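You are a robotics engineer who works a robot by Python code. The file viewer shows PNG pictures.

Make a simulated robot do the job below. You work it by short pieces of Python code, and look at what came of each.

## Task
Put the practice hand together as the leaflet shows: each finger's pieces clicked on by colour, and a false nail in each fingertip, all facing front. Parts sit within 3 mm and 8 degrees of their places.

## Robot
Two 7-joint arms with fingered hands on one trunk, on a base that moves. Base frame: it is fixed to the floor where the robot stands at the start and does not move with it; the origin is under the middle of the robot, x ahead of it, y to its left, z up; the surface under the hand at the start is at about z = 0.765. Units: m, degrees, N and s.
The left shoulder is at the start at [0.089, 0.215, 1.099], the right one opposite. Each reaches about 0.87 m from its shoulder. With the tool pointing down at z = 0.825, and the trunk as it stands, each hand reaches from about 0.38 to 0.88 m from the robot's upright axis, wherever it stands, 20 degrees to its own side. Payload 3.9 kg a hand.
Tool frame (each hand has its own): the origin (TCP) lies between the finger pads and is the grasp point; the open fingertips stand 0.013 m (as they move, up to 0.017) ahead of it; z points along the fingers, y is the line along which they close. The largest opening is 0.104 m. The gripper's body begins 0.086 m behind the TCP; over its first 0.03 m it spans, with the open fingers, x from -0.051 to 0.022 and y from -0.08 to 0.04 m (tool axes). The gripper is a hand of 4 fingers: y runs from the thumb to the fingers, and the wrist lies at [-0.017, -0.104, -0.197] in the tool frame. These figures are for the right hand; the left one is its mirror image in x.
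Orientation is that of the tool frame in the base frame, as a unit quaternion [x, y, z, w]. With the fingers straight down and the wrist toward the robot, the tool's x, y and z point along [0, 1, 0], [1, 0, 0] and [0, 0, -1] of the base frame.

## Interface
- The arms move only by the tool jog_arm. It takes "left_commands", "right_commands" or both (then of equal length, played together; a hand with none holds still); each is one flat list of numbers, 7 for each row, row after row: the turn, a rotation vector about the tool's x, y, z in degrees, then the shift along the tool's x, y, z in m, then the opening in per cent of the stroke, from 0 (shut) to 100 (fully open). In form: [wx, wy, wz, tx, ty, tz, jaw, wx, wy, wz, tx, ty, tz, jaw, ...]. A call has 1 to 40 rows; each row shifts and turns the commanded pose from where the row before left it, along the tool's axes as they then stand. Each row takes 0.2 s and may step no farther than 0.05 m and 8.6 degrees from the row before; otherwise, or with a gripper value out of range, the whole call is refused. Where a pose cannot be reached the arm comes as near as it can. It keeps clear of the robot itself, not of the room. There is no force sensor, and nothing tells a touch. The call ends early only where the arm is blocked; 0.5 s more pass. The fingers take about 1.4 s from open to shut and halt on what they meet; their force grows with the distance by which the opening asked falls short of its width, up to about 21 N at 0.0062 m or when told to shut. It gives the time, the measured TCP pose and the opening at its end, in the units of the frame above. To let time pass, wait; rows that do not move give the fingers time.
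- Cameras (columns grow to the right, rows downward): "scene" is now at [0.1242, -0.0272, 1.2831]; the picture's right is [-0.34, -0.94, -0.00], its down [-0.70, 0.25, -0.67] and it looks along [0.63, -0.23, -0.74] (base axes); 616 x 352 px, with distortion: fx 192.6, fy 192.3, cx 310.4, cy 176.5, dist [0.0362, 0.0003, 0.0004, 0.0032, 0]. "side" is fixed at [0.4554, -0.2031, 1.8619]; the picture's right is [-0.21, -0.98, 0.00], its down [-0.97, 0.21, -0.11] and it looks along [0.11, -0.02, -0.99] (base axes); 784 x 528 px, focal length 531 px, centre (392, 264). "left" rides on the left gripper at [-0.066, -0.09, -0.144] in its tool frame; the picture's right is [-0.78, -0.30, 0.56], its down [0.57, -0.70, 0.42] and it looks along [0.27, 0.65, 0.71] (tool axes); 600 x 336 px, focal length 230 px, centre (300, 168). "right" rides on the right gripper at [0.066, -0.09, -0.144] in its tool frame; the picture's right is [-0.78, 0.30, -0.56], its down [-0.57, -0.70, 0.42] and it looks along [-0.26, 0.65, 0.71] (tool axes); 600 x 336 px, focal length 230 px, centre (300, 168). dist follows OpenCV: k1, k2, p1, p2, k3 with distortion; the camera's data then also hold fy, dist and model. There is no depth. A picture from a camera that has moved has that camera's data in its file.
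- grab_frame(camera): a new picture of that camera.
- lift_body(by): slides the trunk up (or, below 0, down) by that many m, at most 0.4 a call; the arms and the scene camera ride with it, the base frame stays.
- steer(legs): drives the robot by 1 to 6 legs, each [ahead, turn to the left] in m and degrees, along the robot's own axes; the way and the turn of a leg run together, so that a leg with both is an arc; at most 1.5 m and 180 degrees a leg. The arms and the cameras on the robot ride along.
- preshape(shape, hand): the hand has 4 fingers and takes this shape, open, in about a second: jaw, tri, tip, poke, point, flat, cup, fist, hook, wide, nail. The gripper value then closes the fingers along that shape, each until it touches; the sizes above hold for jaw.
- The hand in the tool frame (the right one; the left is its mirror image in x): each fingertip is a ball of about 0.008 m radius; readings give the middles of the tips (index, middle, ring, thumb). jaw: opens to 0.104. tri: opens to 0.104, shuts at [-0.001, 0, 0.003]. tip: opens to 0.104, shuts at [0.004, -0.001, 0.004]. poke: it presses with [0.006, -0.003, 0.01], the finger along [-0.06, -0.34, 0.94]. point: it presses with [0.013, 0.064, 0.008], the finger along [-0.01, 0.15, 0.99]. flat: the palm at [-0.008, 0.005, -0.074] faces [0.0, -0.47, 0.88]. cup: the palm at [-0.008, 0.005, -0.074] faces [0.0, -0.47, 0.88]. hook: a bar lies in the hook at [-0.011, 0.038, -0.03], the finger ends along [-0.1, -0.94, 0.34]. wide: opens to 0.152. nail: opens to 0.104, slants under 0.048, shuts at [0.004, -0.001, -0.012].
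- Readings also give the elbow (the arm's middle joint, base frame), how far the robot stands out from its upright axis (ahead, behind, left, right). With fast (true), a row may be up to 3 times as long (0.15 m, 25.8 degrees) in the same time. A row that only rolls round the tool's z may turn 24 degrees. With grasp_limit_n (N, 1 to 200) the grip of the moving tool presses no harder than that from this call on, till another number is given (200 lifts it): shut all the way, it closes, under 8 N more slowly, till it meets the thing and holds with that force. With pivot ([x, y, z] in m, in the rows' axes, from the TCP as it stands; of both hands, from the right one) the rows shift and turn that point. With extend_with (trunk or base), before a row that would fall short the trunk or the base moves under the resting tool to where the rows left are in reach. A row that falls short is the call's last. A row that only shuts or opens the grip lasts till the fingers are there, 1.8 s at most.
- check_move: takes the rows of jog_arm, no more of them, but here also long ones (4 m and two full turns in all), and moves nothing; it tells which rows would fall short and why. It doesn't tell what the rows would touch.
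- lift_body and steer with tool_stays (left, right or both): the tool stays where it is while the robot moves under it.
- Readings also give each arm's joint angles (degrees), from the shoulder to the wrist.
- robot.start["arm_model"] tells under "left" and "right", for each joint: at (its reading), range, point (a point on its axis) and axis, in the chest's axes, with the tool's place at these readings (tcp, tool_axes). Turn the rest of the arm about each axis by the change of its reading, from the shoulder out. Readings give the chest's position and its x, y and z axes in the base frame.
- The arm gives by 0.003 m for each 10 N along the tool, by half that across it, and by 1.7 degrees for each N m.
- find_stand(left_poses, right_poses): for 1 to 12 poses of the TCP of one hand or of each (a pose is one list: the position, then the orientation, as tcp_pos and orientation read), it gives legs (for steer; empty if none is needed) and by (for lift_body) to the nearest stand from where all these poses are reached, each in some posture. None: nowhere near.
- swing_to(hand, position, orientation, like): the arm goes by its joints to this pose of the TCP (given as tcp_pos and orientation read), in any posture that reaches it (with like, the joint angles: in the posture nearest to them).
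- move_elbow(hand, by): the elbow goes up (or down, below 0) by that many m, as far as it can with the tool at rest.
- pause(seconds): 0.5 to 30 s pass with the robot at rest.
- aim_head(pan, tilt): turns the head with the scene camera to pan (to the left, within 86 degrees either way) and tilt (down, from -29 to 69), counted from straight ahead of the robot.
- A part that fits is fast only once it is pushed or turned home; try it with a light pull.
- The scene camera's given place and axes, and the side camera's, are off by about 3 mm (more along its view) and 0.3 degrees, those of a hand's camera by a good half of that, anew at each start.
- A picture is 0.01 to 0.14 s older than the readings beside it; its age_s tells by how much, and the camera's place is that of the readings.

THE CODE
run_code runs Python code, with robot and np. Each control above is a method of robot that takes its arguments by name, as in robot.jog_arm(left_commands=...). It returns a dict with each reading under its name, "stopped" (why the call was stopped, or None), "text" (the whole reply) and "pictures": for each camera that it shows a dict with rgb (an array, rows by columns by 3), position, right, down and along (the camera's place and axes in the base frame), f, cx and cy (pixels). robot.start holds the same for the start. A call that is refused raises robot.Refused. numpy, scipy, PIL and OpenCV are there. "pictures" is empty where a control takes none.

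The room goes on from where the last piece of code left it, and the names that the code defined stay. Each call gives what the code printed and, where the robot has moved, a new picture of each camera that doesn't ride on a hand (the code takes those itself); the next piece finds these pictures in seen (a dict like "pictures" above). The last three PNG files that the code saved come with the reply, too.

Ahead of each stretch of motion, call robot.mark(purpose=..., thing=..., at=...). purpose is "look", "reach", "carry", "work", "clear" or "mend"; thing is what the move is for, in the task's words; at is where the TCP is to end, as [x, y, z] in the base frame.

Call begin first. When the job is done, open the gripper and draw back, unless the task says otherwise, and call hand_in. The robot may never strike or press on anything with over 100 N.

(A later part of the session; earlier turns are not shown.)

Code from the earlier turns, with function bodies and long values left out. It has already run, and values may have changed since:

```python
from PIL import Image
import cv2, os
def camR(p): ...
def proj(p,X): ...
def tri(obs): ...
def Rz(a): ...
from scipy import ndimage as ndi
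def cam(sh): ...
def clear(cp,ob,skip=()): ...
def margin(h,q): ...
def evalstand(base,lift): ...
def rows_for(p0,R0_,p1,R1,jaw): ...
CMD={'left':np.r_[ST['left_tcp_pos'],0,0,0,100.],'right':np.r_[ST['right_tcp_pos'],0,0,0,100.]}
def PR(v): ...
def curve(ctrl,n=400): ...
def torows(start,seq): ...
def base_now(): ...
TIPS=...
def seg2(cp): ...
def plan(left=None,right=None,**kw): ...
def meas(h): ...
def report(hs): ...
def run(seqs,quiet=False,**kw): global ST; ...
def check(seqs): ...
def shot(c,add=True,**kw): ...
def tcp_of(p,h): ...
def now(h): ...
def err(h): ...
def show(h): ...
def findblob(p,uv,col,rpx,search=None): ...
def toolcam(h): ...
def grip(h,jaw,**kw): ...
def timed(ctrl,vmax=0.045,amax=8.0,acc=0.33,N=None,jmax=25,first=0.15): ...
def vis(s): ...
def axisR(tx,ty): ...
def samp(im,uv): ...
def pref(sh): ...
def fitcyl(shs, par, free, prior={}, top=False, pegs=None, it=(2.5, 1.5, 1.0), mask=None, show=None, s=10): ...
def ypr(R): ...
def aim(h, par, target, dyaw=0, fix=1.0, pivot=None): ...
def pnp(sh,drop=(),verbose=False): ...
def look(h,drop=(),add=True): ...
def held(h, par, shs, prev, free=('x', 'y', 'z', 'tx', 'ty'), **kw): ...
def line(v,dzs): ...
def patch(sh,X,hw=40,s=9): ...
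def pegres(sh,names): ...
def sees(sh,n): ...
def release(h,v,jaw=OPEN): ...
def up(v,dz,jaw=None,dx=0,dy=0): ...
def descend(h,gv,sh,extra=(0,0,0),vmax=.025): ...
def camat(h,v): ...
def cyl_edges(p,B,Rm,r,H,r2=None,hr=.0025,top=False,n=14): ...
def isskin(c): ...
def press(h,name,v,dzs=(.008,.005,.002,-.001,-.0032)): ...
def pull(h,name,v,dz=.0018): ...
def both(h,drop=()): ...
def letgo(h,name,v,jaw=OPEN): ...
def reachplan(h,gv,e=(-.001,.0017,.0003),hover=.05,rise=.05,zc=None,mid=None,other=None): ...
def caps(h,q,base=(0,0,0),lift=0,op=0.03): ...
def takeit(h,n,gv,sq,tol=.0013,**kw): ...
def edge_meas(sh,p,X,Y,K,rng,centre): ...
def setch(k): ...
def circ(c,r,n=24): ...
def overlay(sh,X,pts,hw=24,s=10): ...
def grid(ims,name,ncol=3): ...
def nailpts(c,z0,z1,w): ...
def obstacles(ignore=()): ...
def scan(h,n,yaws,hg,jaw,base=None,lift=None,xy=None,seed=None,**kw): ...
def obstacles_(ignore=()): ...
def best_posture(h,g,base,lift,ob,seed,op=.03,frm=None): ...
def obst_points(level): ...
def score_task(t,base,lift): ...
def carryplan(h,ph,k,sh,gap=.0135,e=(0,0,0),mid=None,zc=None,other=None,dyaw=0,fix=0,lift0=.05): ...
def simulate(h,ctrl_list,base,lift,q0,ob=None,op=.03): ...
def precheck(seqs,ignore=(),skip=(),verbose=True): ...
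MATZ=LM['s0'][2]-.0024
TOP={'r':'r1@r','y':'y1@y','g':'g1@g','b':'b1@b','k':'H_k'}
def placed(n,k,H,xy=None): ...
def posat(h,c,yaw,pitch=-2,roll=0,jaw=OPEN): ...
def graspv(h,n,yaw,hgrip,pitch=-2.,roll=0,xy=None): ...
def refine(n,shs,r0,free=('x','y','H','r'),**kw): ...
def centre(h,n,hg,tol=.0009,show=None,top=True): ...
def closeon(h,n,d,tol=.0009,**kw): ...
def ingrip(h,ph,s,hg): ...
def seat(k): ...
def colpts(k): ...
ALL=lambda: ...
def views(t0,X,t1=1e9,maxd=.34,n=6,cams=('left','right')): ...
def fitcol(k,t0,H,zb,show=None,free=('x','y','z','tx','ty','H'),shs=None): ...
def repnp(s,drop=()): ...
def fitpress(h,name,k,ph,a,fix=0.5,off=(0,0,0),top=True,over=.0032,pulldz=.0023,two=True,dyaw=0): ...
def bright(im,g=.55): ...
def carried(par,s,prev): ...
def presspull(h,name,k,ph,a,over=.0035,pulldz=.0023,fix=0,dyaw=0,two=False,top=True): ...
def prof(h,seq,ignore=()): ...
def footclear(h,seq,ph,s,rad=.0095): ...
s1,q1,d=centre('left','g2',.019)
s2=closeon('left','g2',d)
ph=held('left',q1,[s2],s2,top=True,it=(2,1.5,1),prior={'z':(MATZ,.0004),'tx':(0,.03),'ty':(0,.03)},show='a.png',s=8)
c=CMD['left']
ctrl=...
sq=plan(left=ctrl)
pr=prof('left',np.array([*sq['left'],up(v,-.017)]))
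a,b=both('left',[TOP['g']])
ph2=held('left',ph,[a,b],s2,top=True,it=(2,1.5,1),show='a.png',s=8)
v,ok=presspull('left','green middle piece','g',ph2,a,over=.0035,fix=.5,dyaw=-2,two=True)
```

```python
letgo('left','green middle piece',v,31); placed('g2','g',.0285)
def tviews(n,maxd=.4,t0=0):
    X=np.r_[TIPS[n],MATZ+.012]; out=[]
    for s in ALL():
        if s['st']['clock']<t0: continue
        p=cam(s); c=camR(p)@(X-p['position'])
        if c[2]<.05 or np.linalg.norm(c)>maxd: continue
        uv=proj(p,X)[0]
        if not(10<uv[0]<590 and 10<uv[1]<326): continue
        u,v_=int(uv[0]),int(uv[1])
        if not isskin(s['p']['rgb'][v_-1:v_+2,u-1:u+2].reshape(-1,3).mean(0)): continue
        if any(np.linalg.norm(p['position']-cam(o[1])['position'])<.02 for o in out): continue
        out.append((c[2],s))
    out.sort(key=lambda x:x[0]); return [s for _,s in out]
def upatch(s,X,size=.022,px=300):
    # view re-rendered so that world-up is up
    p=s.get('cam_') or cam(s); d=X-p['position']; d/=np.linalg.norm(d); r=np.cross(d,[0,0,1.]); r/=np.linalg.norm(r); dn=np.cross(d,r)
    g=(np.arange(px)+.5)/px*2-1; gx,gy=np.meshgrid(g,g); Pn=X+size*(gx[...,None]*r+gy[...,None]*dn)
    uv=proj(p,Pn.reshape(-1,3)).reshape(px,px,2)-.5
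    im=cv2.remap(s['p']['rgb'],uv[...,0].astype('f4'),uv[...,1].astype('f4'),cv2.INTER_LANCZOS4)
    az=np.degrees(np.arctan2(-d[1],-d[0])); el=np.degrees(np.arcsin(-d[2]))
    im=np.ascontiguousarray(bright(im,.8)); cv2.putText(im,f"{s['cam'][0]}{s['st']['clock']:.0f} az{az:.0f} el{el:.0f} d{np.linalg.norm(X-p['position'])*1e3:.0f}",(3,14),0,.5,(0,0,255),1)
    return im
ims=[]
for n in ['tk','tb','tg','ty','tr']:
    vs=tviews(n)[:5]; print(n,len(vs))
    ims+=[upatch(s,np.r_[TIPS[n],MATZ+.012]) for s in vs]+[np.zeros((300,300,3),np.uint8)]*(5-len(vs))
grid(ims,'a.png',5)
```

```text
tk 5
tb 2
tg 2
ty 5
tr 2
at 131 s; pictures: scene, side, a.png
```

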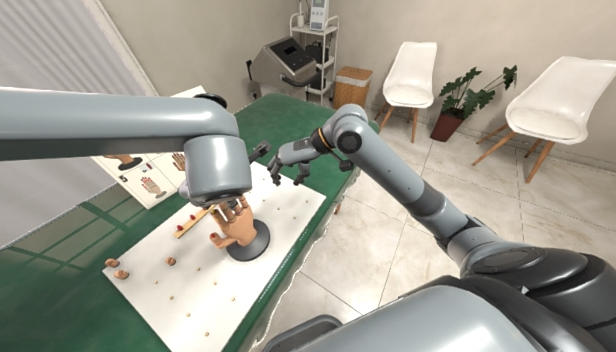

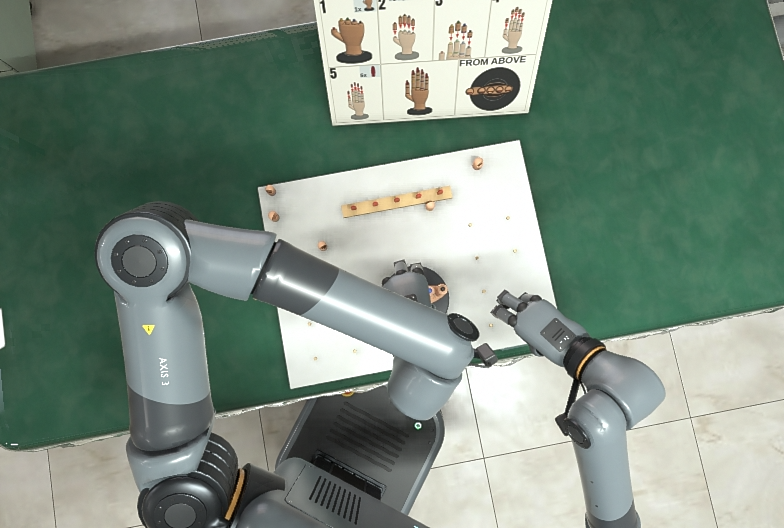

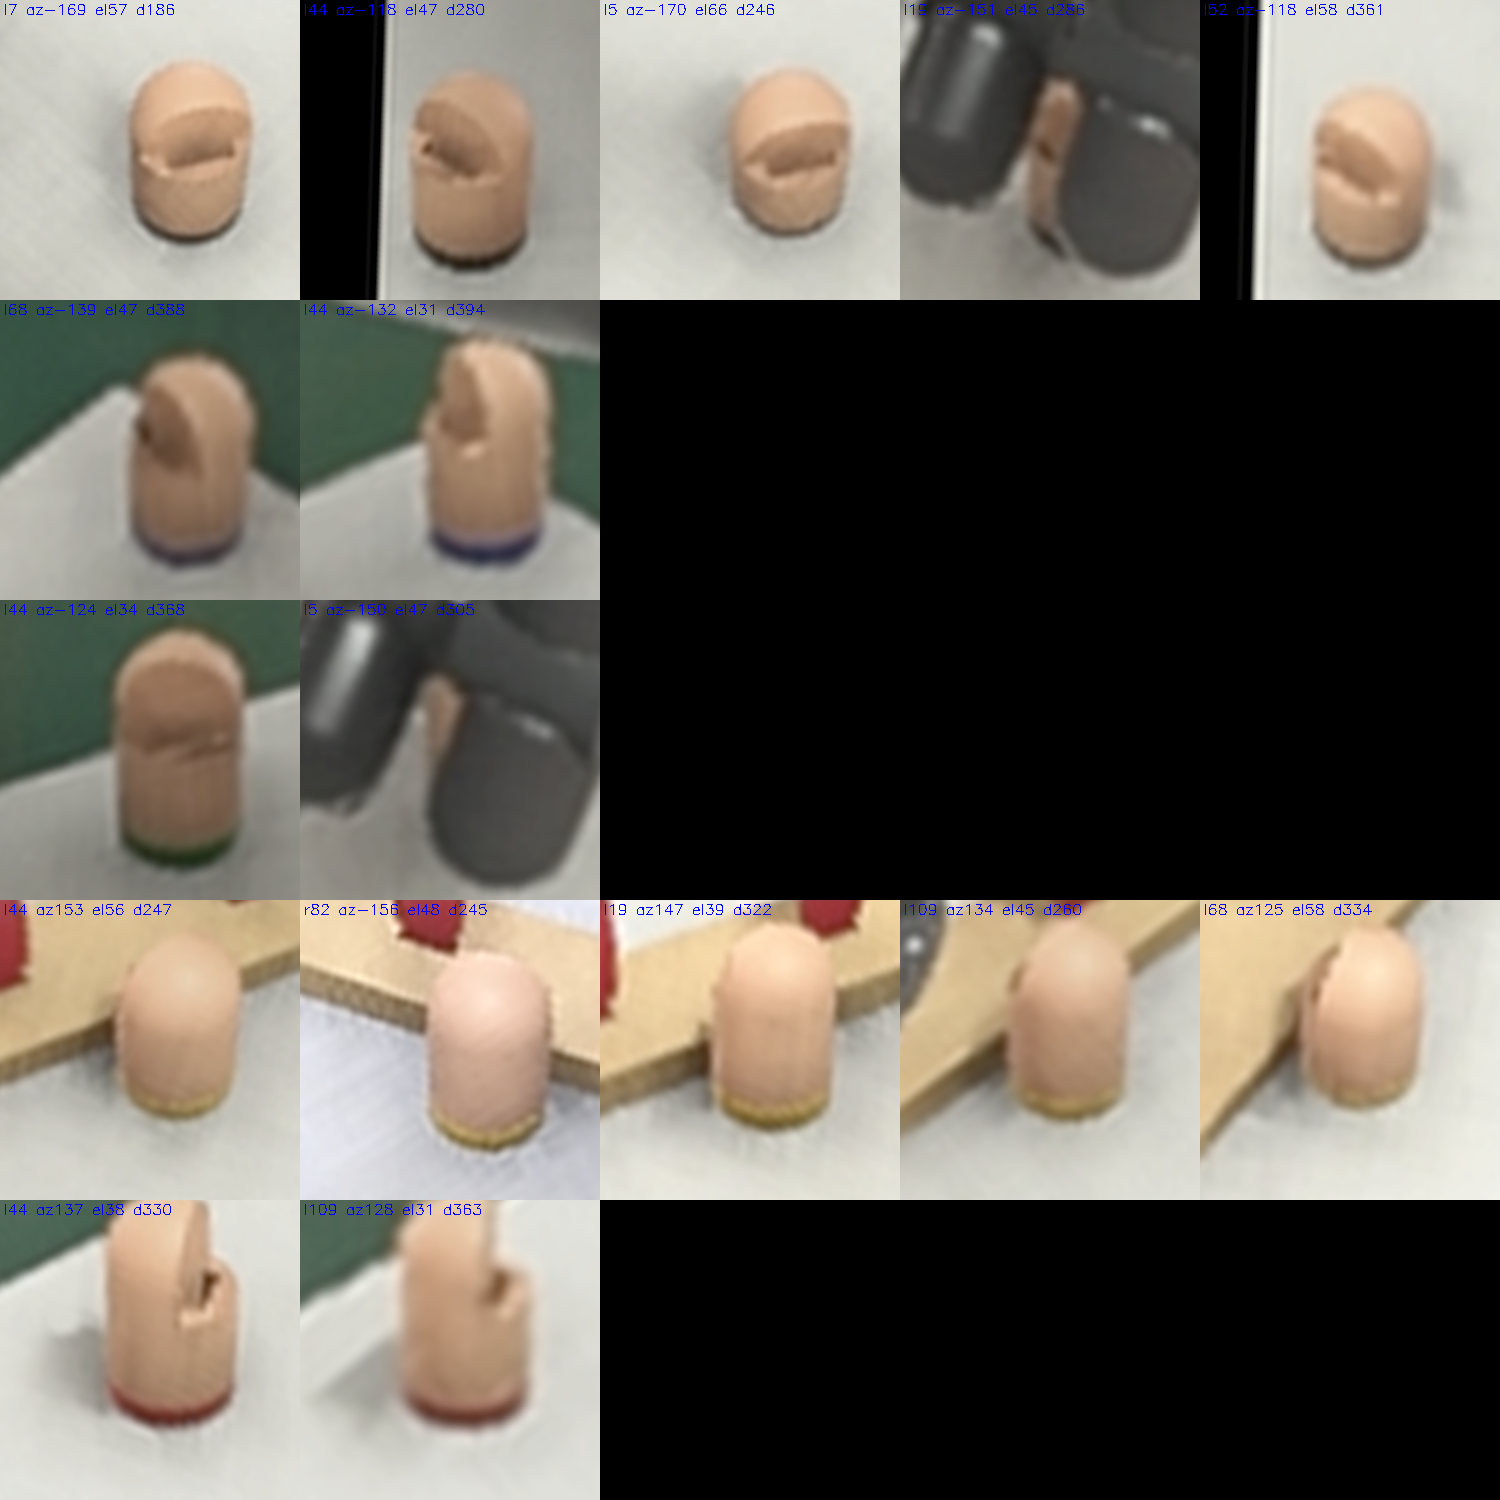

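```python
def tipR(q): return axisR(q['tx'],q['ty'])@Rz(np.degrees(q['tpsi'])+180)   # local x = facing direction
def slab(o,d,lo,hi):
    with np.errstate(divide='ignore',invalid='ignore'):
        a=(lo-o)/d; b=(hi-o)/d
    tn=np.minimum(a,b); tf=np.maximum(a,b); return tn.max(1),tf.min(1),tf.argmin(1)
def casttip(o,d,q):
    r,H,hd=q['r'],q['H'],q.get('hd',0)+q['r']; Hc=H-hd
    A=d[:,0]**2+d[:,1]**2; B=o[0]*d[:,0]+o[1]*d[:,1]; C=o[0]**2+o[1]**2-r*r; D=B*B-A*C; ok=D>0; sq=np.sqrt(np.where(ok,D,0))
    c0=(-B-sq)/A; c1=(-B+sq)/A; z0=(0-o[2])/d[:,2]; z1=(Hc-o[2])/d[:,2]
    c0=np.maximum(c0,np.minimum(z0,z1)); c1=np.minimum(c1,np.maximum(z0,z1)); okc=ok&(c0<c1)
    sc=np.array([1,1,r/hd]); oo=(o-[0,0,Hc])*sc; dd=d*sc; A=(dd*dd).sum(1); B=dd@oo; D=B*B-A*(oo@oo-r*r); oks=D>0; sq=np.sqrt(np.where(oks,D,0))
    s0=(-B-sq)/A; s1=(-B+sq)/A
    t0=np.minimum(np.where(okc,c0,9),np.where(oks,s0,9)); t1=np.maximum(np.where(okc,c1,-9),np.where(oks,s1,-9))
    t=t0.copy(); lab=np.ones(len(d),int); hl=H-q['dl']; u0=q['u0']
    a0,a1,ai=slab(o,d,np.array([u0,-1,hl]),np.array([1,1,1.])); b0,b1,bi=slab(o,d,np.array([u0-1e-7,-q['ws']/2,hl-.005]),np.array([u0+q['ts'],q['ws']/2,hl+1e-6]))
    for _ in range(2):
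        m=(t>=a0)&(t<a1); t=np.where(m,a1,t); lab=np.where(m,np.where(ai==0,3,4),lab)
        m=(t>=b0)&(t<b1); t=np.where(m,b1,t); lab=np.where(m,np.where((bi==0)&(d[:,0]<0),5,6),lab)
    hit=t<t1; X=o+d*t[:,None]; lab=np.where(hit,lab,0); lab=np.where((lab==1)&(X[:,2]<q['hr']),2,lab)
    n=np.c_[X[:,0],X[:,1],np.clip(X[:,2]-Hc,0,None)*(r/hd)**2]; n/=np.linalg.norm(n,axis=1,keepdims=True)+1e-12
    return lab,X*hit[:,None],n*hit[:,None]
SS=4
def tipwin(s,q,pad=5):
    p=s.get('cam_') or cam(s); B=np.array([q['x'],q['y'],q['z']]); R=tipR(q)
    uv=proj(p,np.vstack([circ([0,0,z],q['r'],12) for z in (0,q['H']-q['r']*.4)]+[[[0,0,q['H']]]])@R.T+B); Hh,W=s['p']['rgb'].shape[:2]
    x0,y0=np.maximum(np.floor(uv.min(0))-pad,0).astype(int); x1,y1=np.minimum(np.ceil(uv.max(0))+pad,[W,Hh]).astype(int)
    gx,gy=np.meshgrid(x0+(np.arange((x1-x0)*SS)+.5)/SS,y0+(np.arange((y1-y0)*SS)+.5)/SS)
    rs=np.random.RandomState(1); gx=gx+(rs.rand(*gx.shape)-.5)/SS; gy=gy+(rs.rand(*gx.shape)-.5)/SS
    x=(gx-p['cx'])/p['f']; y=(gy-p['cy'])/p.get('fy',p['f'])
    if 'dist' in p: xy=cv2.undistortPoints(np.stack([x,y],-1).reshape(-1,1,2),np.eye(3),np.array(p['dist'],float))[:,0]; x,y=xy[:,0],xy[:,1]
    d=np.c_[x.ravel(),y.ravel(),np.ones(x.size)]@camR(p); d/=np.linalg.norm(d,axis=1,keepdims=True)
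    return dict(o=p['position'],d=d,sh=(y1-y0,x1-x0),img=s['p']['rgb'][y0:y1,x0:x1].astype(float),x0=x0,y0=y0,p=p)
def tipfeat(w,q,blur=.45):
    B=np.array([q['x'],q['y'],q['z']]); R=tipR(q); lab,X,n=casttip(R.T@(w['o']-B),w['d']@R,q)
    b=(lab==1)*1.; g=(lab==2)*1.; f=(lab==3)*1.; zz=X[:,2]/q['H']; nx,ny,nz=n.T; hl=(X[:,2]-q['H']+q['dl'])/.008
    F=np.stack([lab==0,b,b*nx,b*ny,b*nz,b*nx*ny,b*(nx*nx-ny*ny),b*nz*nz,b*nx*nz,b*ny*nz,b*zz,g,g*nx,g*ny,f,f*hl,f*X[:,1]/.008,lab==4,lab==5,(lab==5)*hl,lab==6],1).astype('f4')
    h,wd=w['sh']; F=F.reshape(h,SS,wd,SS,-1).mean((1,3))
    return ndi.gaussian_filter(F,(blur,blur,0),mode='nearest')
def tipprep(w,q,hand=False):
    F=tipfeat(w,q); cov=1-F[...,0]; out=~ndi.binary_dilation(cov>.3,iterations=1); I=w['img']
    wt=ndi.gaussian_filter(out*1.,1.1)+1e-3*ndi.gaussian_filter(out*1.,4)+1e-12
    w['bg']=np.stack([(ndi.gaussian_filter(I[...,c]*out,1.1)+1e-3*ndi.gaussian_filter(I[...,c]*out,4))/wt for c in range(3)],-1)
    m=ndi.binary_dilation(cov>.3,iterations=1)
    if hand:
        grey=((I[...,0]-I[...,2])<.14*I[...,0]+3)&(I.mean(-1)<135)&(cov>.85)&(F[...,11]<.15)
        grey=ndi.binary_opening(grey,np.ones((2,2))); m&=~ndi.binary_dilation(grey,iterations=2)
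    w['m']=m; w['w']=np.ones(m.sum())
    for _ in range(3):
        r=tipres(w,q,F,raw=True); e=np.linalg.norm(r,axis=1); sg=max(np.median(e),3); w['w']=1/np.sqrt(1+(e/(2.5*sg))**2); w['sg']=sg
def tipres(w,q,F=None,raw=False,img=False):
    F=tipfeat(w,q) if F is None else F; m=w['m']; Y=(w['img']-F[...,:1]*w['bg'])[m]; A=F[m][:,1:].astype(float); W=w['w'][:,None]
    Aw=A*W; c=np.linalg.solve(Aw.T@Aw+1e-3*np.eye(A.shape[1]),Aw.T@(Y*W))
    if img: return np.clip(F[...,1:]@c+F[...,:1]*w['bg'],0,255)
    r=Y-A@c
    return r if raw else (r*W/w['sg']).ravel()
def fittip(shs,q,free,prior={},rounds=4,show=None,hand=False,verbose=True):
    q=dict(q); step=np.array([np.radians(2.5) if k=='tpsi' else np.radians(.8) if k[0]=='t' and k!='ts' else 2e-4 for k in free])
    for rd in range(rounds):
        ws=[tipwin(s,q) for s in shs]
        for w in ws: tipprep(w,q,hand)
        f=lambda q:np.concatenate([tipres(w,q) for w in ws]+[[3*(q[k]-m)/sd for k,(m,sd) in prior.items()]])
        for it in range(2):
            r=f(q); J=np.stack([(f({**q,k:q[k]+h})-f({**q,k:q[k]-h}))/2 for k,h in zip(free,step)],1)
            Hs=J.T@J; dx=-np.linalg.solve(Hs+.02*np.eye(len(free)),J.T@r); dx/=max(1,np.abs(dx).max()/4); best=(r@r,q)
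            for al in (1.6,1,.4):
                q2={**q,**{k:q[k]+al*x*h for k,x,h in zip(free,dx,step)}}; r2=f(q2)
                if r2@r2<best[0]: best=(r2@r2,q2)
            q=best[1]
    sd=3*np.sqrt(np.diag(np.linalg.pinv(Hs)))*step*np.sqrt(best[0]/len(r)); ang=lambda k:k[0]=='t' and k!='ts'
    if verbose: print('tip',{k:round(float(q[k])*(57.296 if ang(k) else 1e3),1) for k in q if k!='tcp'},'sd',{k:round(float(v)*(57.3 if ang(k) else 1e3),2) for k,v in zip(free,sd)},'sg',[round(w['sg'],1) for w in ws])
    if show:
        cols=[]
        for s in shs:
            w=tipwin(s,q); tipprep(w,q,hand); M=tipres(w,q,img=True); M=np.where(w['m'][...,None],M,w['img']*.8); n=max(w['sh'])
            pad=lambda a:cv2.resize(np.pad(a.astype(np.uint8),((0,n-a.shape[0]),(0,n-a.shape[1]),(0,0))),(380,380),interpolation=cv2.INTER_CUBIC)
            cols.append(bright(np.vstack([pad(w['img']),pad(M)]),.8))
        Image.fromarray(np.hstack(cols)).save(show)
    return q
import time
vk=tviews('tk'); vk=[vk[i] for i in (0,1,2,4)]
def relook(s):
    s=dict(s); s['d']=s['d'].copy(); return s
q0=dict(x=.6395,y=-.0995,z=MATZ,tx=0,ty=0,tpsi=np.radians(25),r=.0088,H=.026,hd=0.,dl=.009,u0=.002,ts=.003,ws=.012,hr=.0038)
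X,res=tri([(cam(s),proj(cam(s),np.r_[TIPS['tk'],MATZ+.012])[0]) for s in vk])
t=time.time(); qk=fittip(vk,q0,['x','y','H'],rounds=4); qk=fittip(vk,qk,['x','y','H','tpsi','r','dl','u0','ts','ws','hr','hd'],rounds=4,show='a.png'); print(time.time()-t)
```

```text
tip {'x': 638.2, 'y': -102.1, 'z': 781.3, 'tx': 0.0, 'ty': 0.0, 'tpsi': 25.0, 'r': 8.8, 'H': 29.2, 'hd': 0.0, 'dl': 9.0, 'u0': 2.0, 'ts': 3.0, 'ws': 12.0, 'hr': 3.8} sd {'x': 0.02, 'y': 0.02, 'H': 0.08} sg [np.float64(10.1), np.float64(6.5), np.float64(8.4), np.float64(7.4)]
tip {'x': 637.9, 'y': -102.3, 'z': 781.3, 'tx': 0.0, 'ty': 0.0, 'tpsi': 25.0, 'r': 8.6, 'H': 29.6, 'hd': 1.1, 'dl': 9.1, 'u0': 3.5, 'ts': 3.3, 'ws': 10.0, 'hr': 3.7} sd {'x': 0.02, 'y': 0.01, 'H': 0.1, 'tpsi': 0.3, 'r': 0.02, 'dl': 0.12, 'u0': 0.05, 'ts': 0.07, 'ws': 0.09, 'hr': 0.06, 'hd': 0.15} sg [np.float64(6.3), np.float64(5.8), np.float64(5.8), np.float64(5.9)]
20.46461844444275
at 131 s; pictures: a.png
```

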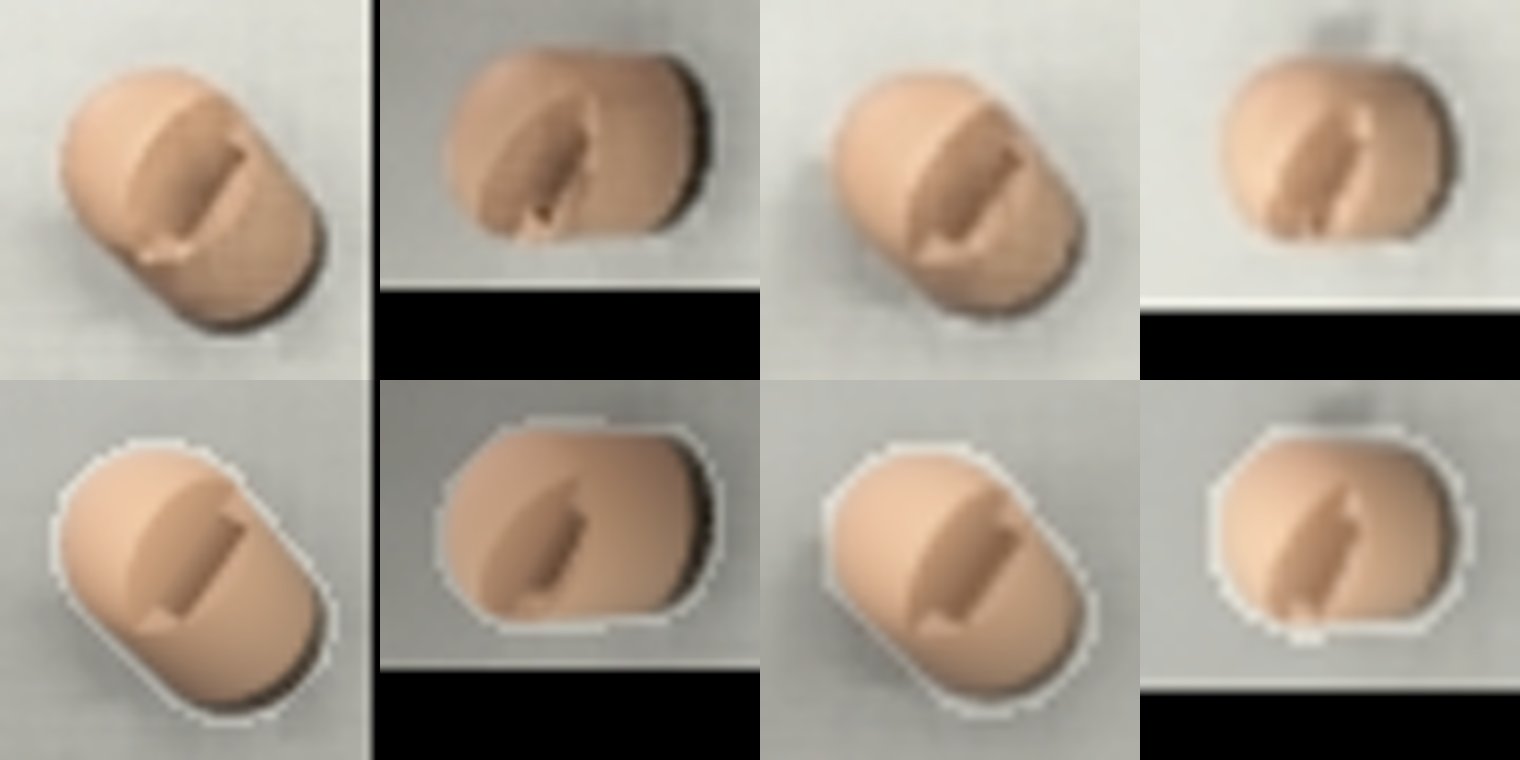

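```python
qk=fittip(vk,{**qk,'dl':.0115,'u0':.0028,'ws':.0115,'hd':0,'ts':.003},['x','y','H','tpsi','r','dl','u0','ts','ws','hr'],rounds=5,show='a.png')
def tviews2(n,maxd=.48,t0=0):
    out=[]; X=np.r_[TIPS[n],MATZ+.012]
    for s in tviews(n,maxd,t0):
        uv=proj(cam(s),X)[0]
        if (s['cam']=='left' and uv[0]<335 and uv[1]>105 and uv[1]<285) or (s['cam']=='right' and uv[0]>285 and uv[1]>110 and uv[1]<290): continue
        out.append(s)
    return out
TIPS['tk']=np.array([qk['x'],qk['y']])
ims=[]; VT={}
for n in ['tb','tg','ty','tr']:
    vs=tviews2(n,.52)[:6]; VT[n]=vs; print(n,len(vs))
    ims+=[upatch(s,np.r_[TIPS[n],MATZ+.016],.026,250) for s in vs]+[np.zeros((250,250,3),np.uint8)]*(6-len(vs))
grid(ims,'b.png',6)
```

```text
tip {'x': 637.9, 'y': -102.3, 'z': 781.3, 'tx': 0.0, 'ty': 0.0, 'tpsi': 24.8, 'r': 8.6, 'H': 29.1, 'hd': 0.0, 'dl': 10.2, 'u0': 3.3, 'ts': 2.8, 'ws': 10.2, 'hr': 3.7} sd {'x': 0.02, 'y': 0.01, 'H': 0.06, 'tpsi': 0.25, 'r': 0.01, 'dl': 0.07, 'u0': 0.04, 'ts': 0.05, 'ws': 0.09, 'hr': 0.06} sg [np.float64(5.7), np.float64(5.8), np.float64(5.9), np.float64(5.2)]
tb 3
tg 6
ty 6
tr 6
at 131 s; pictures: a.png, b.png
```

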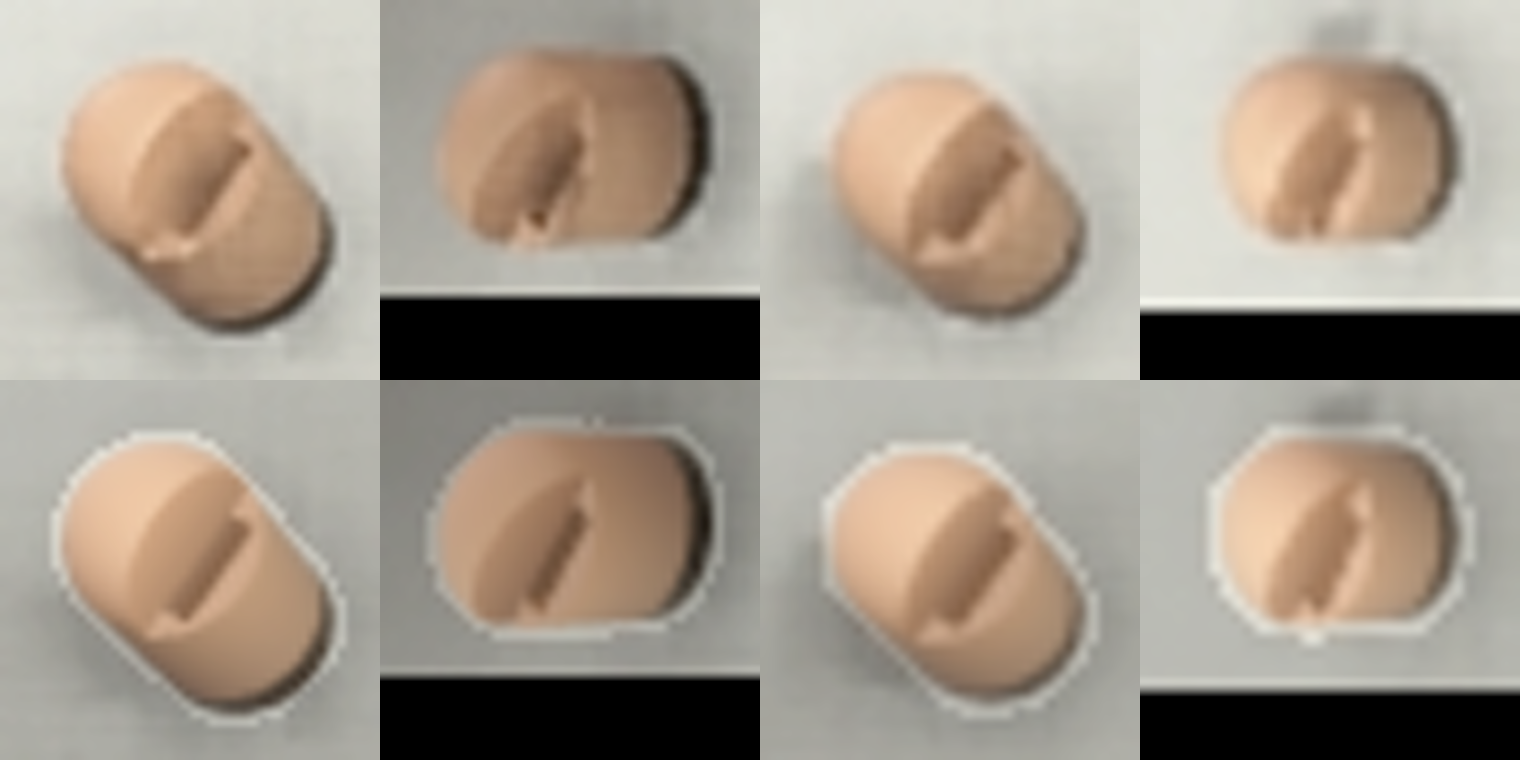

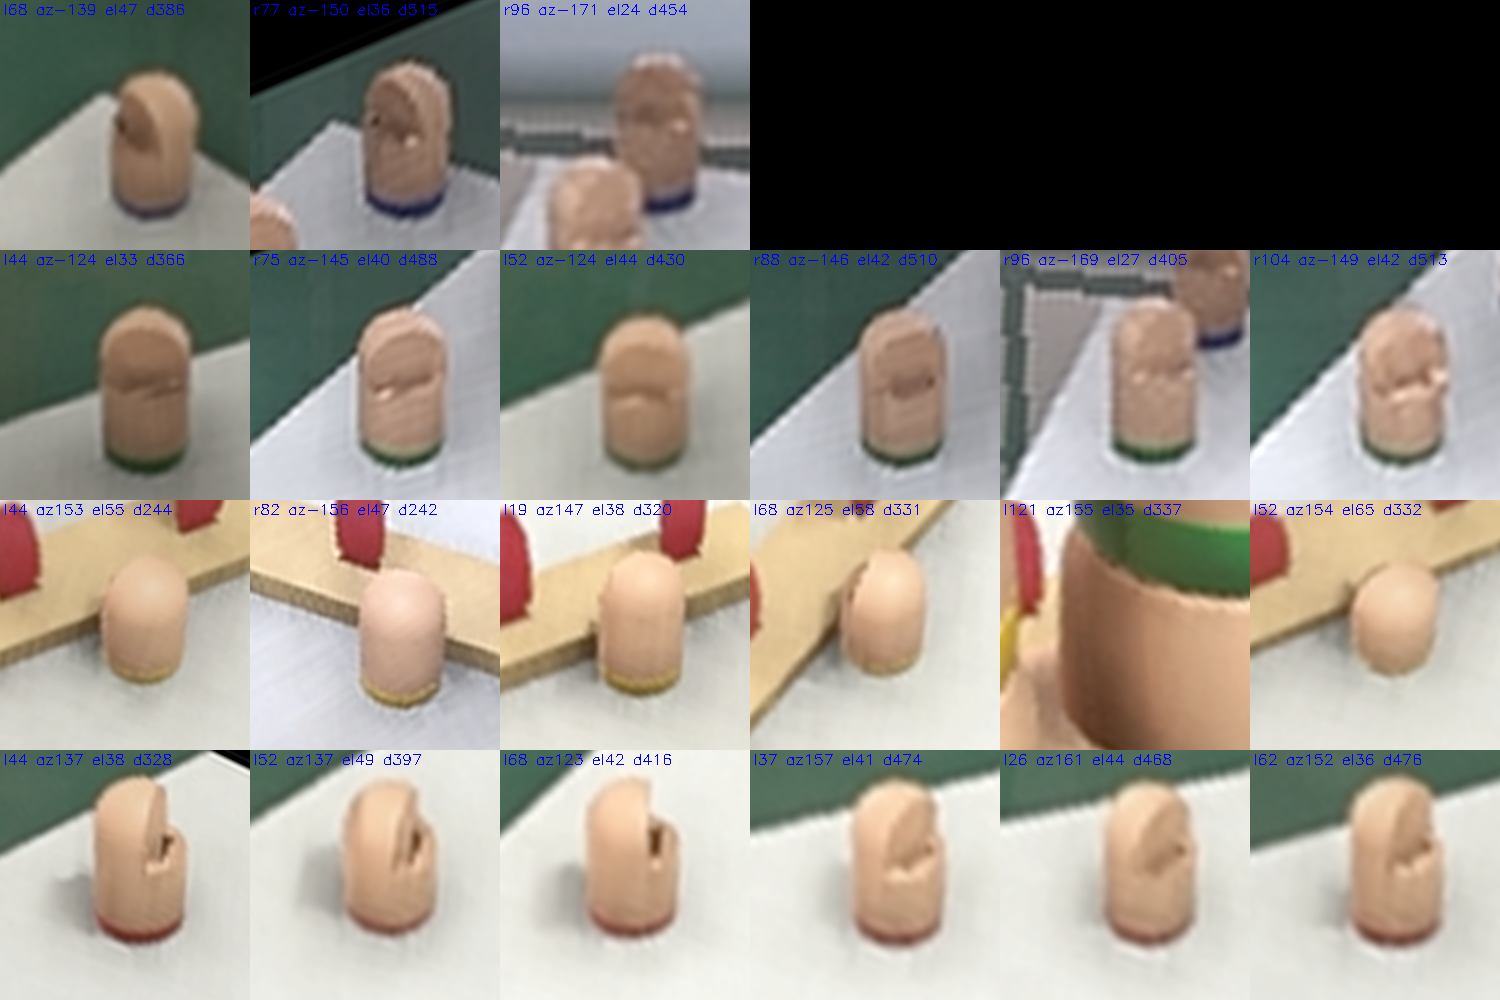

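```python
QT={'tk':qk}
init={'tb':(.7735,-.018,-25,.035,.009),'tg':(.719,-.0135,48,.036,.009),'ty':(.673,-.3335,190,.032,.009),'tr':(.740,-.4455,30,.038,.010)}
sel={'tb':VT['tb'][:2]+tviews('tb')[1:2],'tg':VT['tg'][:4],'ty':[VT['ty'][i] for i in (0,1,2,3,5)],'tr':VT['tr'][:4]}
outs=[]
for n,(x,y,ps,H,r) in init.items():
    q={**qk,'x':x,'y':y,'tpsi':np.radians(ps),'H':H,'r':r,'dl':.012,'u0':r-.0053}
    q=fittip(sel[n],q,['x','y','H'],rounds=3,verbose=False)
    q=fittip(sel[n],q,['x','y','H','tpsi','r']+(['dl','u0'] if n!='ty' else []),rounds=3,show='t.png'); QT[n]=q
    im=np.array(Image.open('t.png')); outs.append(cv2.resize(np.pad(im,((0,0),(0,1900-im.shape[1]),(0,0))),None,fx=.5,fy=.5,interpolation=cv2.INTER_AREA))
Image.fromarray(np.vstack([np.hstack(outs[:2]),np.hstack(outs[2:])])).save('a.png')
```

```text
tip {'x': 773.0, 'y': -20.9, 'z': 781.3, 'tx': 0.0, 'ty': 0.0, 'tpsi': -16.9, 'r': 8.7, 'H': 31.7, 'hd': 0.0, 'dl': 11.8, 'u0': 3.7, 'ts': 2.8, 'ws': 10.2, 'hr': 3.7} sd {'x': 0.05, 'y': 0.04, 'H': 0.13, 'tpsi': 0.81, 'r': 0.03, 'dl': 0.19, 'u0': 0.09} sg [np.float64(7.8), np.float64(9.7), np.float64(8.3)]
tip {'x': 718.2, 'y': -17.0, 'z': 781.3, 'tx': 0.0, 'ty': 0.0, 'tpsi': 57.1, 'r': 9.0, 'H': 34.5, 'hd': 0.0, 'dl': 12.8, 'u0': 0.1, 'ts': 2.8, 'ws': 10.2, 'hr': 3.7} sd {'x': 0.04, 'y': 0.04, 'H': 0.11, 'tpsi': 1.17, 'r': 0.03, 'dl': 0.19, 'u0': 0.15} sg [np.float64(8.2), np.float64(10.9), np.float64(6.7), np.float64(9.5)]
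tip {'x': 674.1, 'y': -334.6, 'z': 781.3, 'tx': 0.0, 'ty': 0.0, 'tpsi': 193.7, 'r': 9.0, 'H': 30.8, 'hd': 0.0, 'dl': 12.0, 'u0': 3.7, 'ts': 2.8, 'ws': 10.2, 'hr': 3.7} sd {'x': 0.03, 'y': 0.02, 'H': 0.05, 'tpsi': 0.98, 'r': 0.02} sg [np.float64(4.1), np.float64(6.8), np.float64(8.0), np.float64(5.9), np.float64(4.4)]
tip {'x': 738.9, 'y': -447.6, 'z': 781.3, 'tx': 0.0, 'ty': 0.0, 'tpsi': 26.2, 'r': 9.6, 'H': 38.2, 'hd': 0.0, 'dl': 14.6, 'u0': 4.2, 'ts': 2.8, 'ws': 10.2, 'hr': 3.7} sd {'x': 0.08, 'y': 0.06, 'H': 0.16, 'tpsi': 0.77, 'r': 0.05, 'dl': 0.19, 'u0': 0.09} sg [np.float64(15.2), np.float64(11.1), np.float64(8.7), np.float64(15.6)]
at 131 s; pictures: t.png, a.png
```

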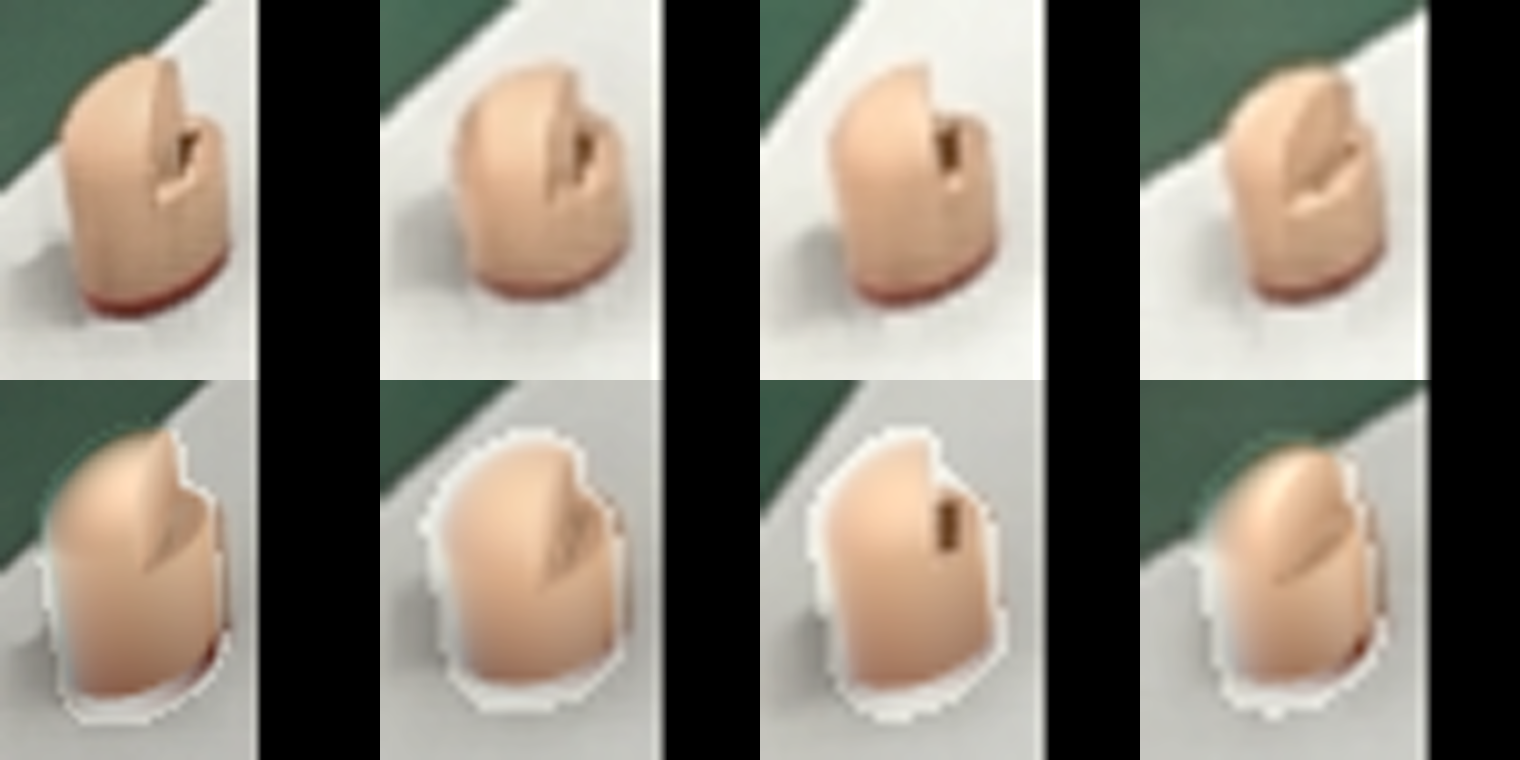

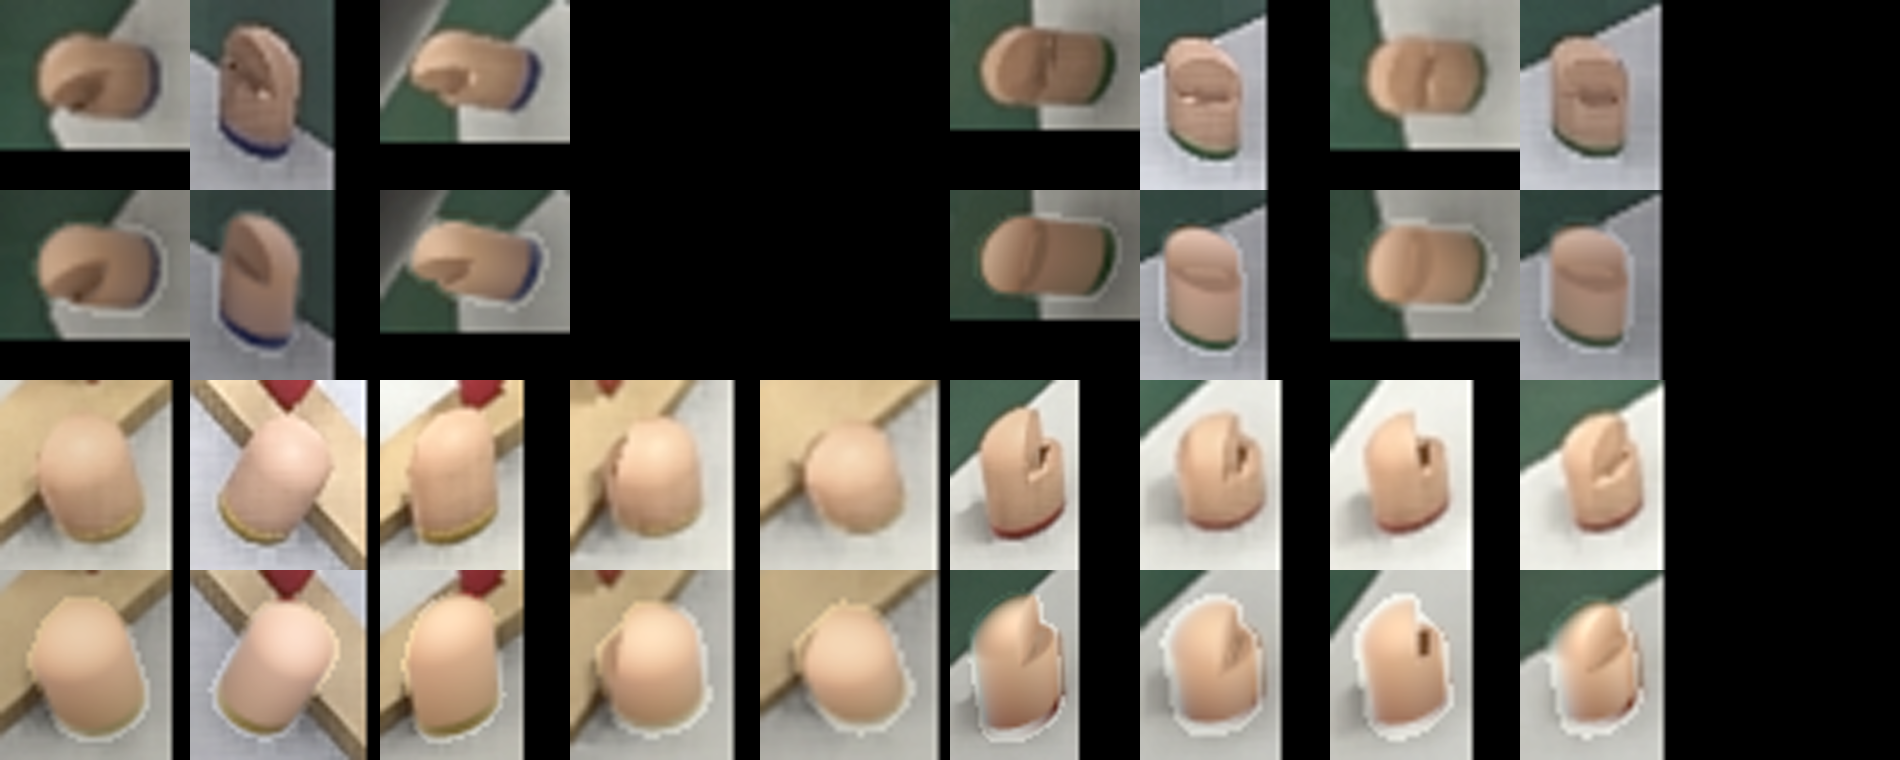

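```python
outs=[]
for n,upd in {'tr':dict(x=.7415,y=-.4505,r=.01,H=.036,dl=.014,u0=.0045,tpsi=np.radians(32)),'tg':dict(u0=.0037,dl=.014,tpsi=np.radians(50)),'tb':dict(u0=.0037,dl=.013,r=.009,tpsi=np.radians(-17))}.items():
    q={**QT[n],**upd}
    q=fittip(sel[n],q,['x','y','H'],rounds=3,verbose=False)
    q=fittip(sel[n],q,['x','y','H','tpsi','r','dl','u0'],rounds=3,show='t.png'); QT[n]=q
    im=np.array(Image.open('t.png')); outs.append(cv2.resize(np.pad(im,((0,0),(0,1520-im.shape[1]),(0,0))),None,fx=.7,fy=.7,interpolation=cv2.INTER_AREA))
Image.fromarray(np.vstack(outs)).save('t.png')
for n in QT: TIPS[n]=np.array([QT[n]['x'],QT[n]['y']])
```

```text
tip {'x': 740.1, 'y': -451.1, 'z': 781.3, 'tx': 0.0, 'ty': 0.0, 'tpsi': 30.4, 'r': 9.9, 'H': 34.1, 'hd': 0.0, 'dl': 14.9, 'u0': 3.4, 'ts': 2.8, 'ws': 10.2, 'hr': 3.7} sd {'x': 0.03, 'y': 0.02, 'H': 0.04, 'tpsi': 0.26, 'r': 0.02, 'dl': 0.06, 'u0': 0.03} sg [np.float64(6.4), np.float64(6.7), np.float64(6.2), np.float64(7.3)]
tip {'x': 718.2, 'y': -17.1, 'z': 781.3, 'tx': 0.0, 'ty': 0.0, 'tpsi': 52.2, 'r': 9.0, 'H': 33.3, 'hd': 0.0, 'dl': 13.9, 'u0': 3.5, 'ts': 2.8, 'ws': 10.2, 'hr': 3.7} sd {'x': 0.03, 'y': 0.03, 'H': 0.06, 'tpsi': 0.6, 'r': 0.02, 'dl': 0.11, 'u0': 0.07} sg [np.float64(5.5), np.float64(9.2), np.float64(6.0), np.float64(7.1)]
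tip {'x': 773.0, 'y': -20.8, 'z': 781.3, 'tx': 0.0, 'ty': 0.0, 'tpsi': -16.7, 'r': 8.7, 'H': 31.2, 'hd': 0.0, 'dl': 11.8, 'u0': 3.7, 'ts': 2.8, 'ws': 10.2, 'hr': 3.7} sd {'x': 0.04, 'y': 0.04, 'H': 0.06, 'tpsi': 0.6, 'r': 0.03, 'dl': 0.13, 'u0': 0.06} sg [np.float64(6.0), np.float64(9.5), np.float64(7.3)]
at 131 s; pictures: t.png
```

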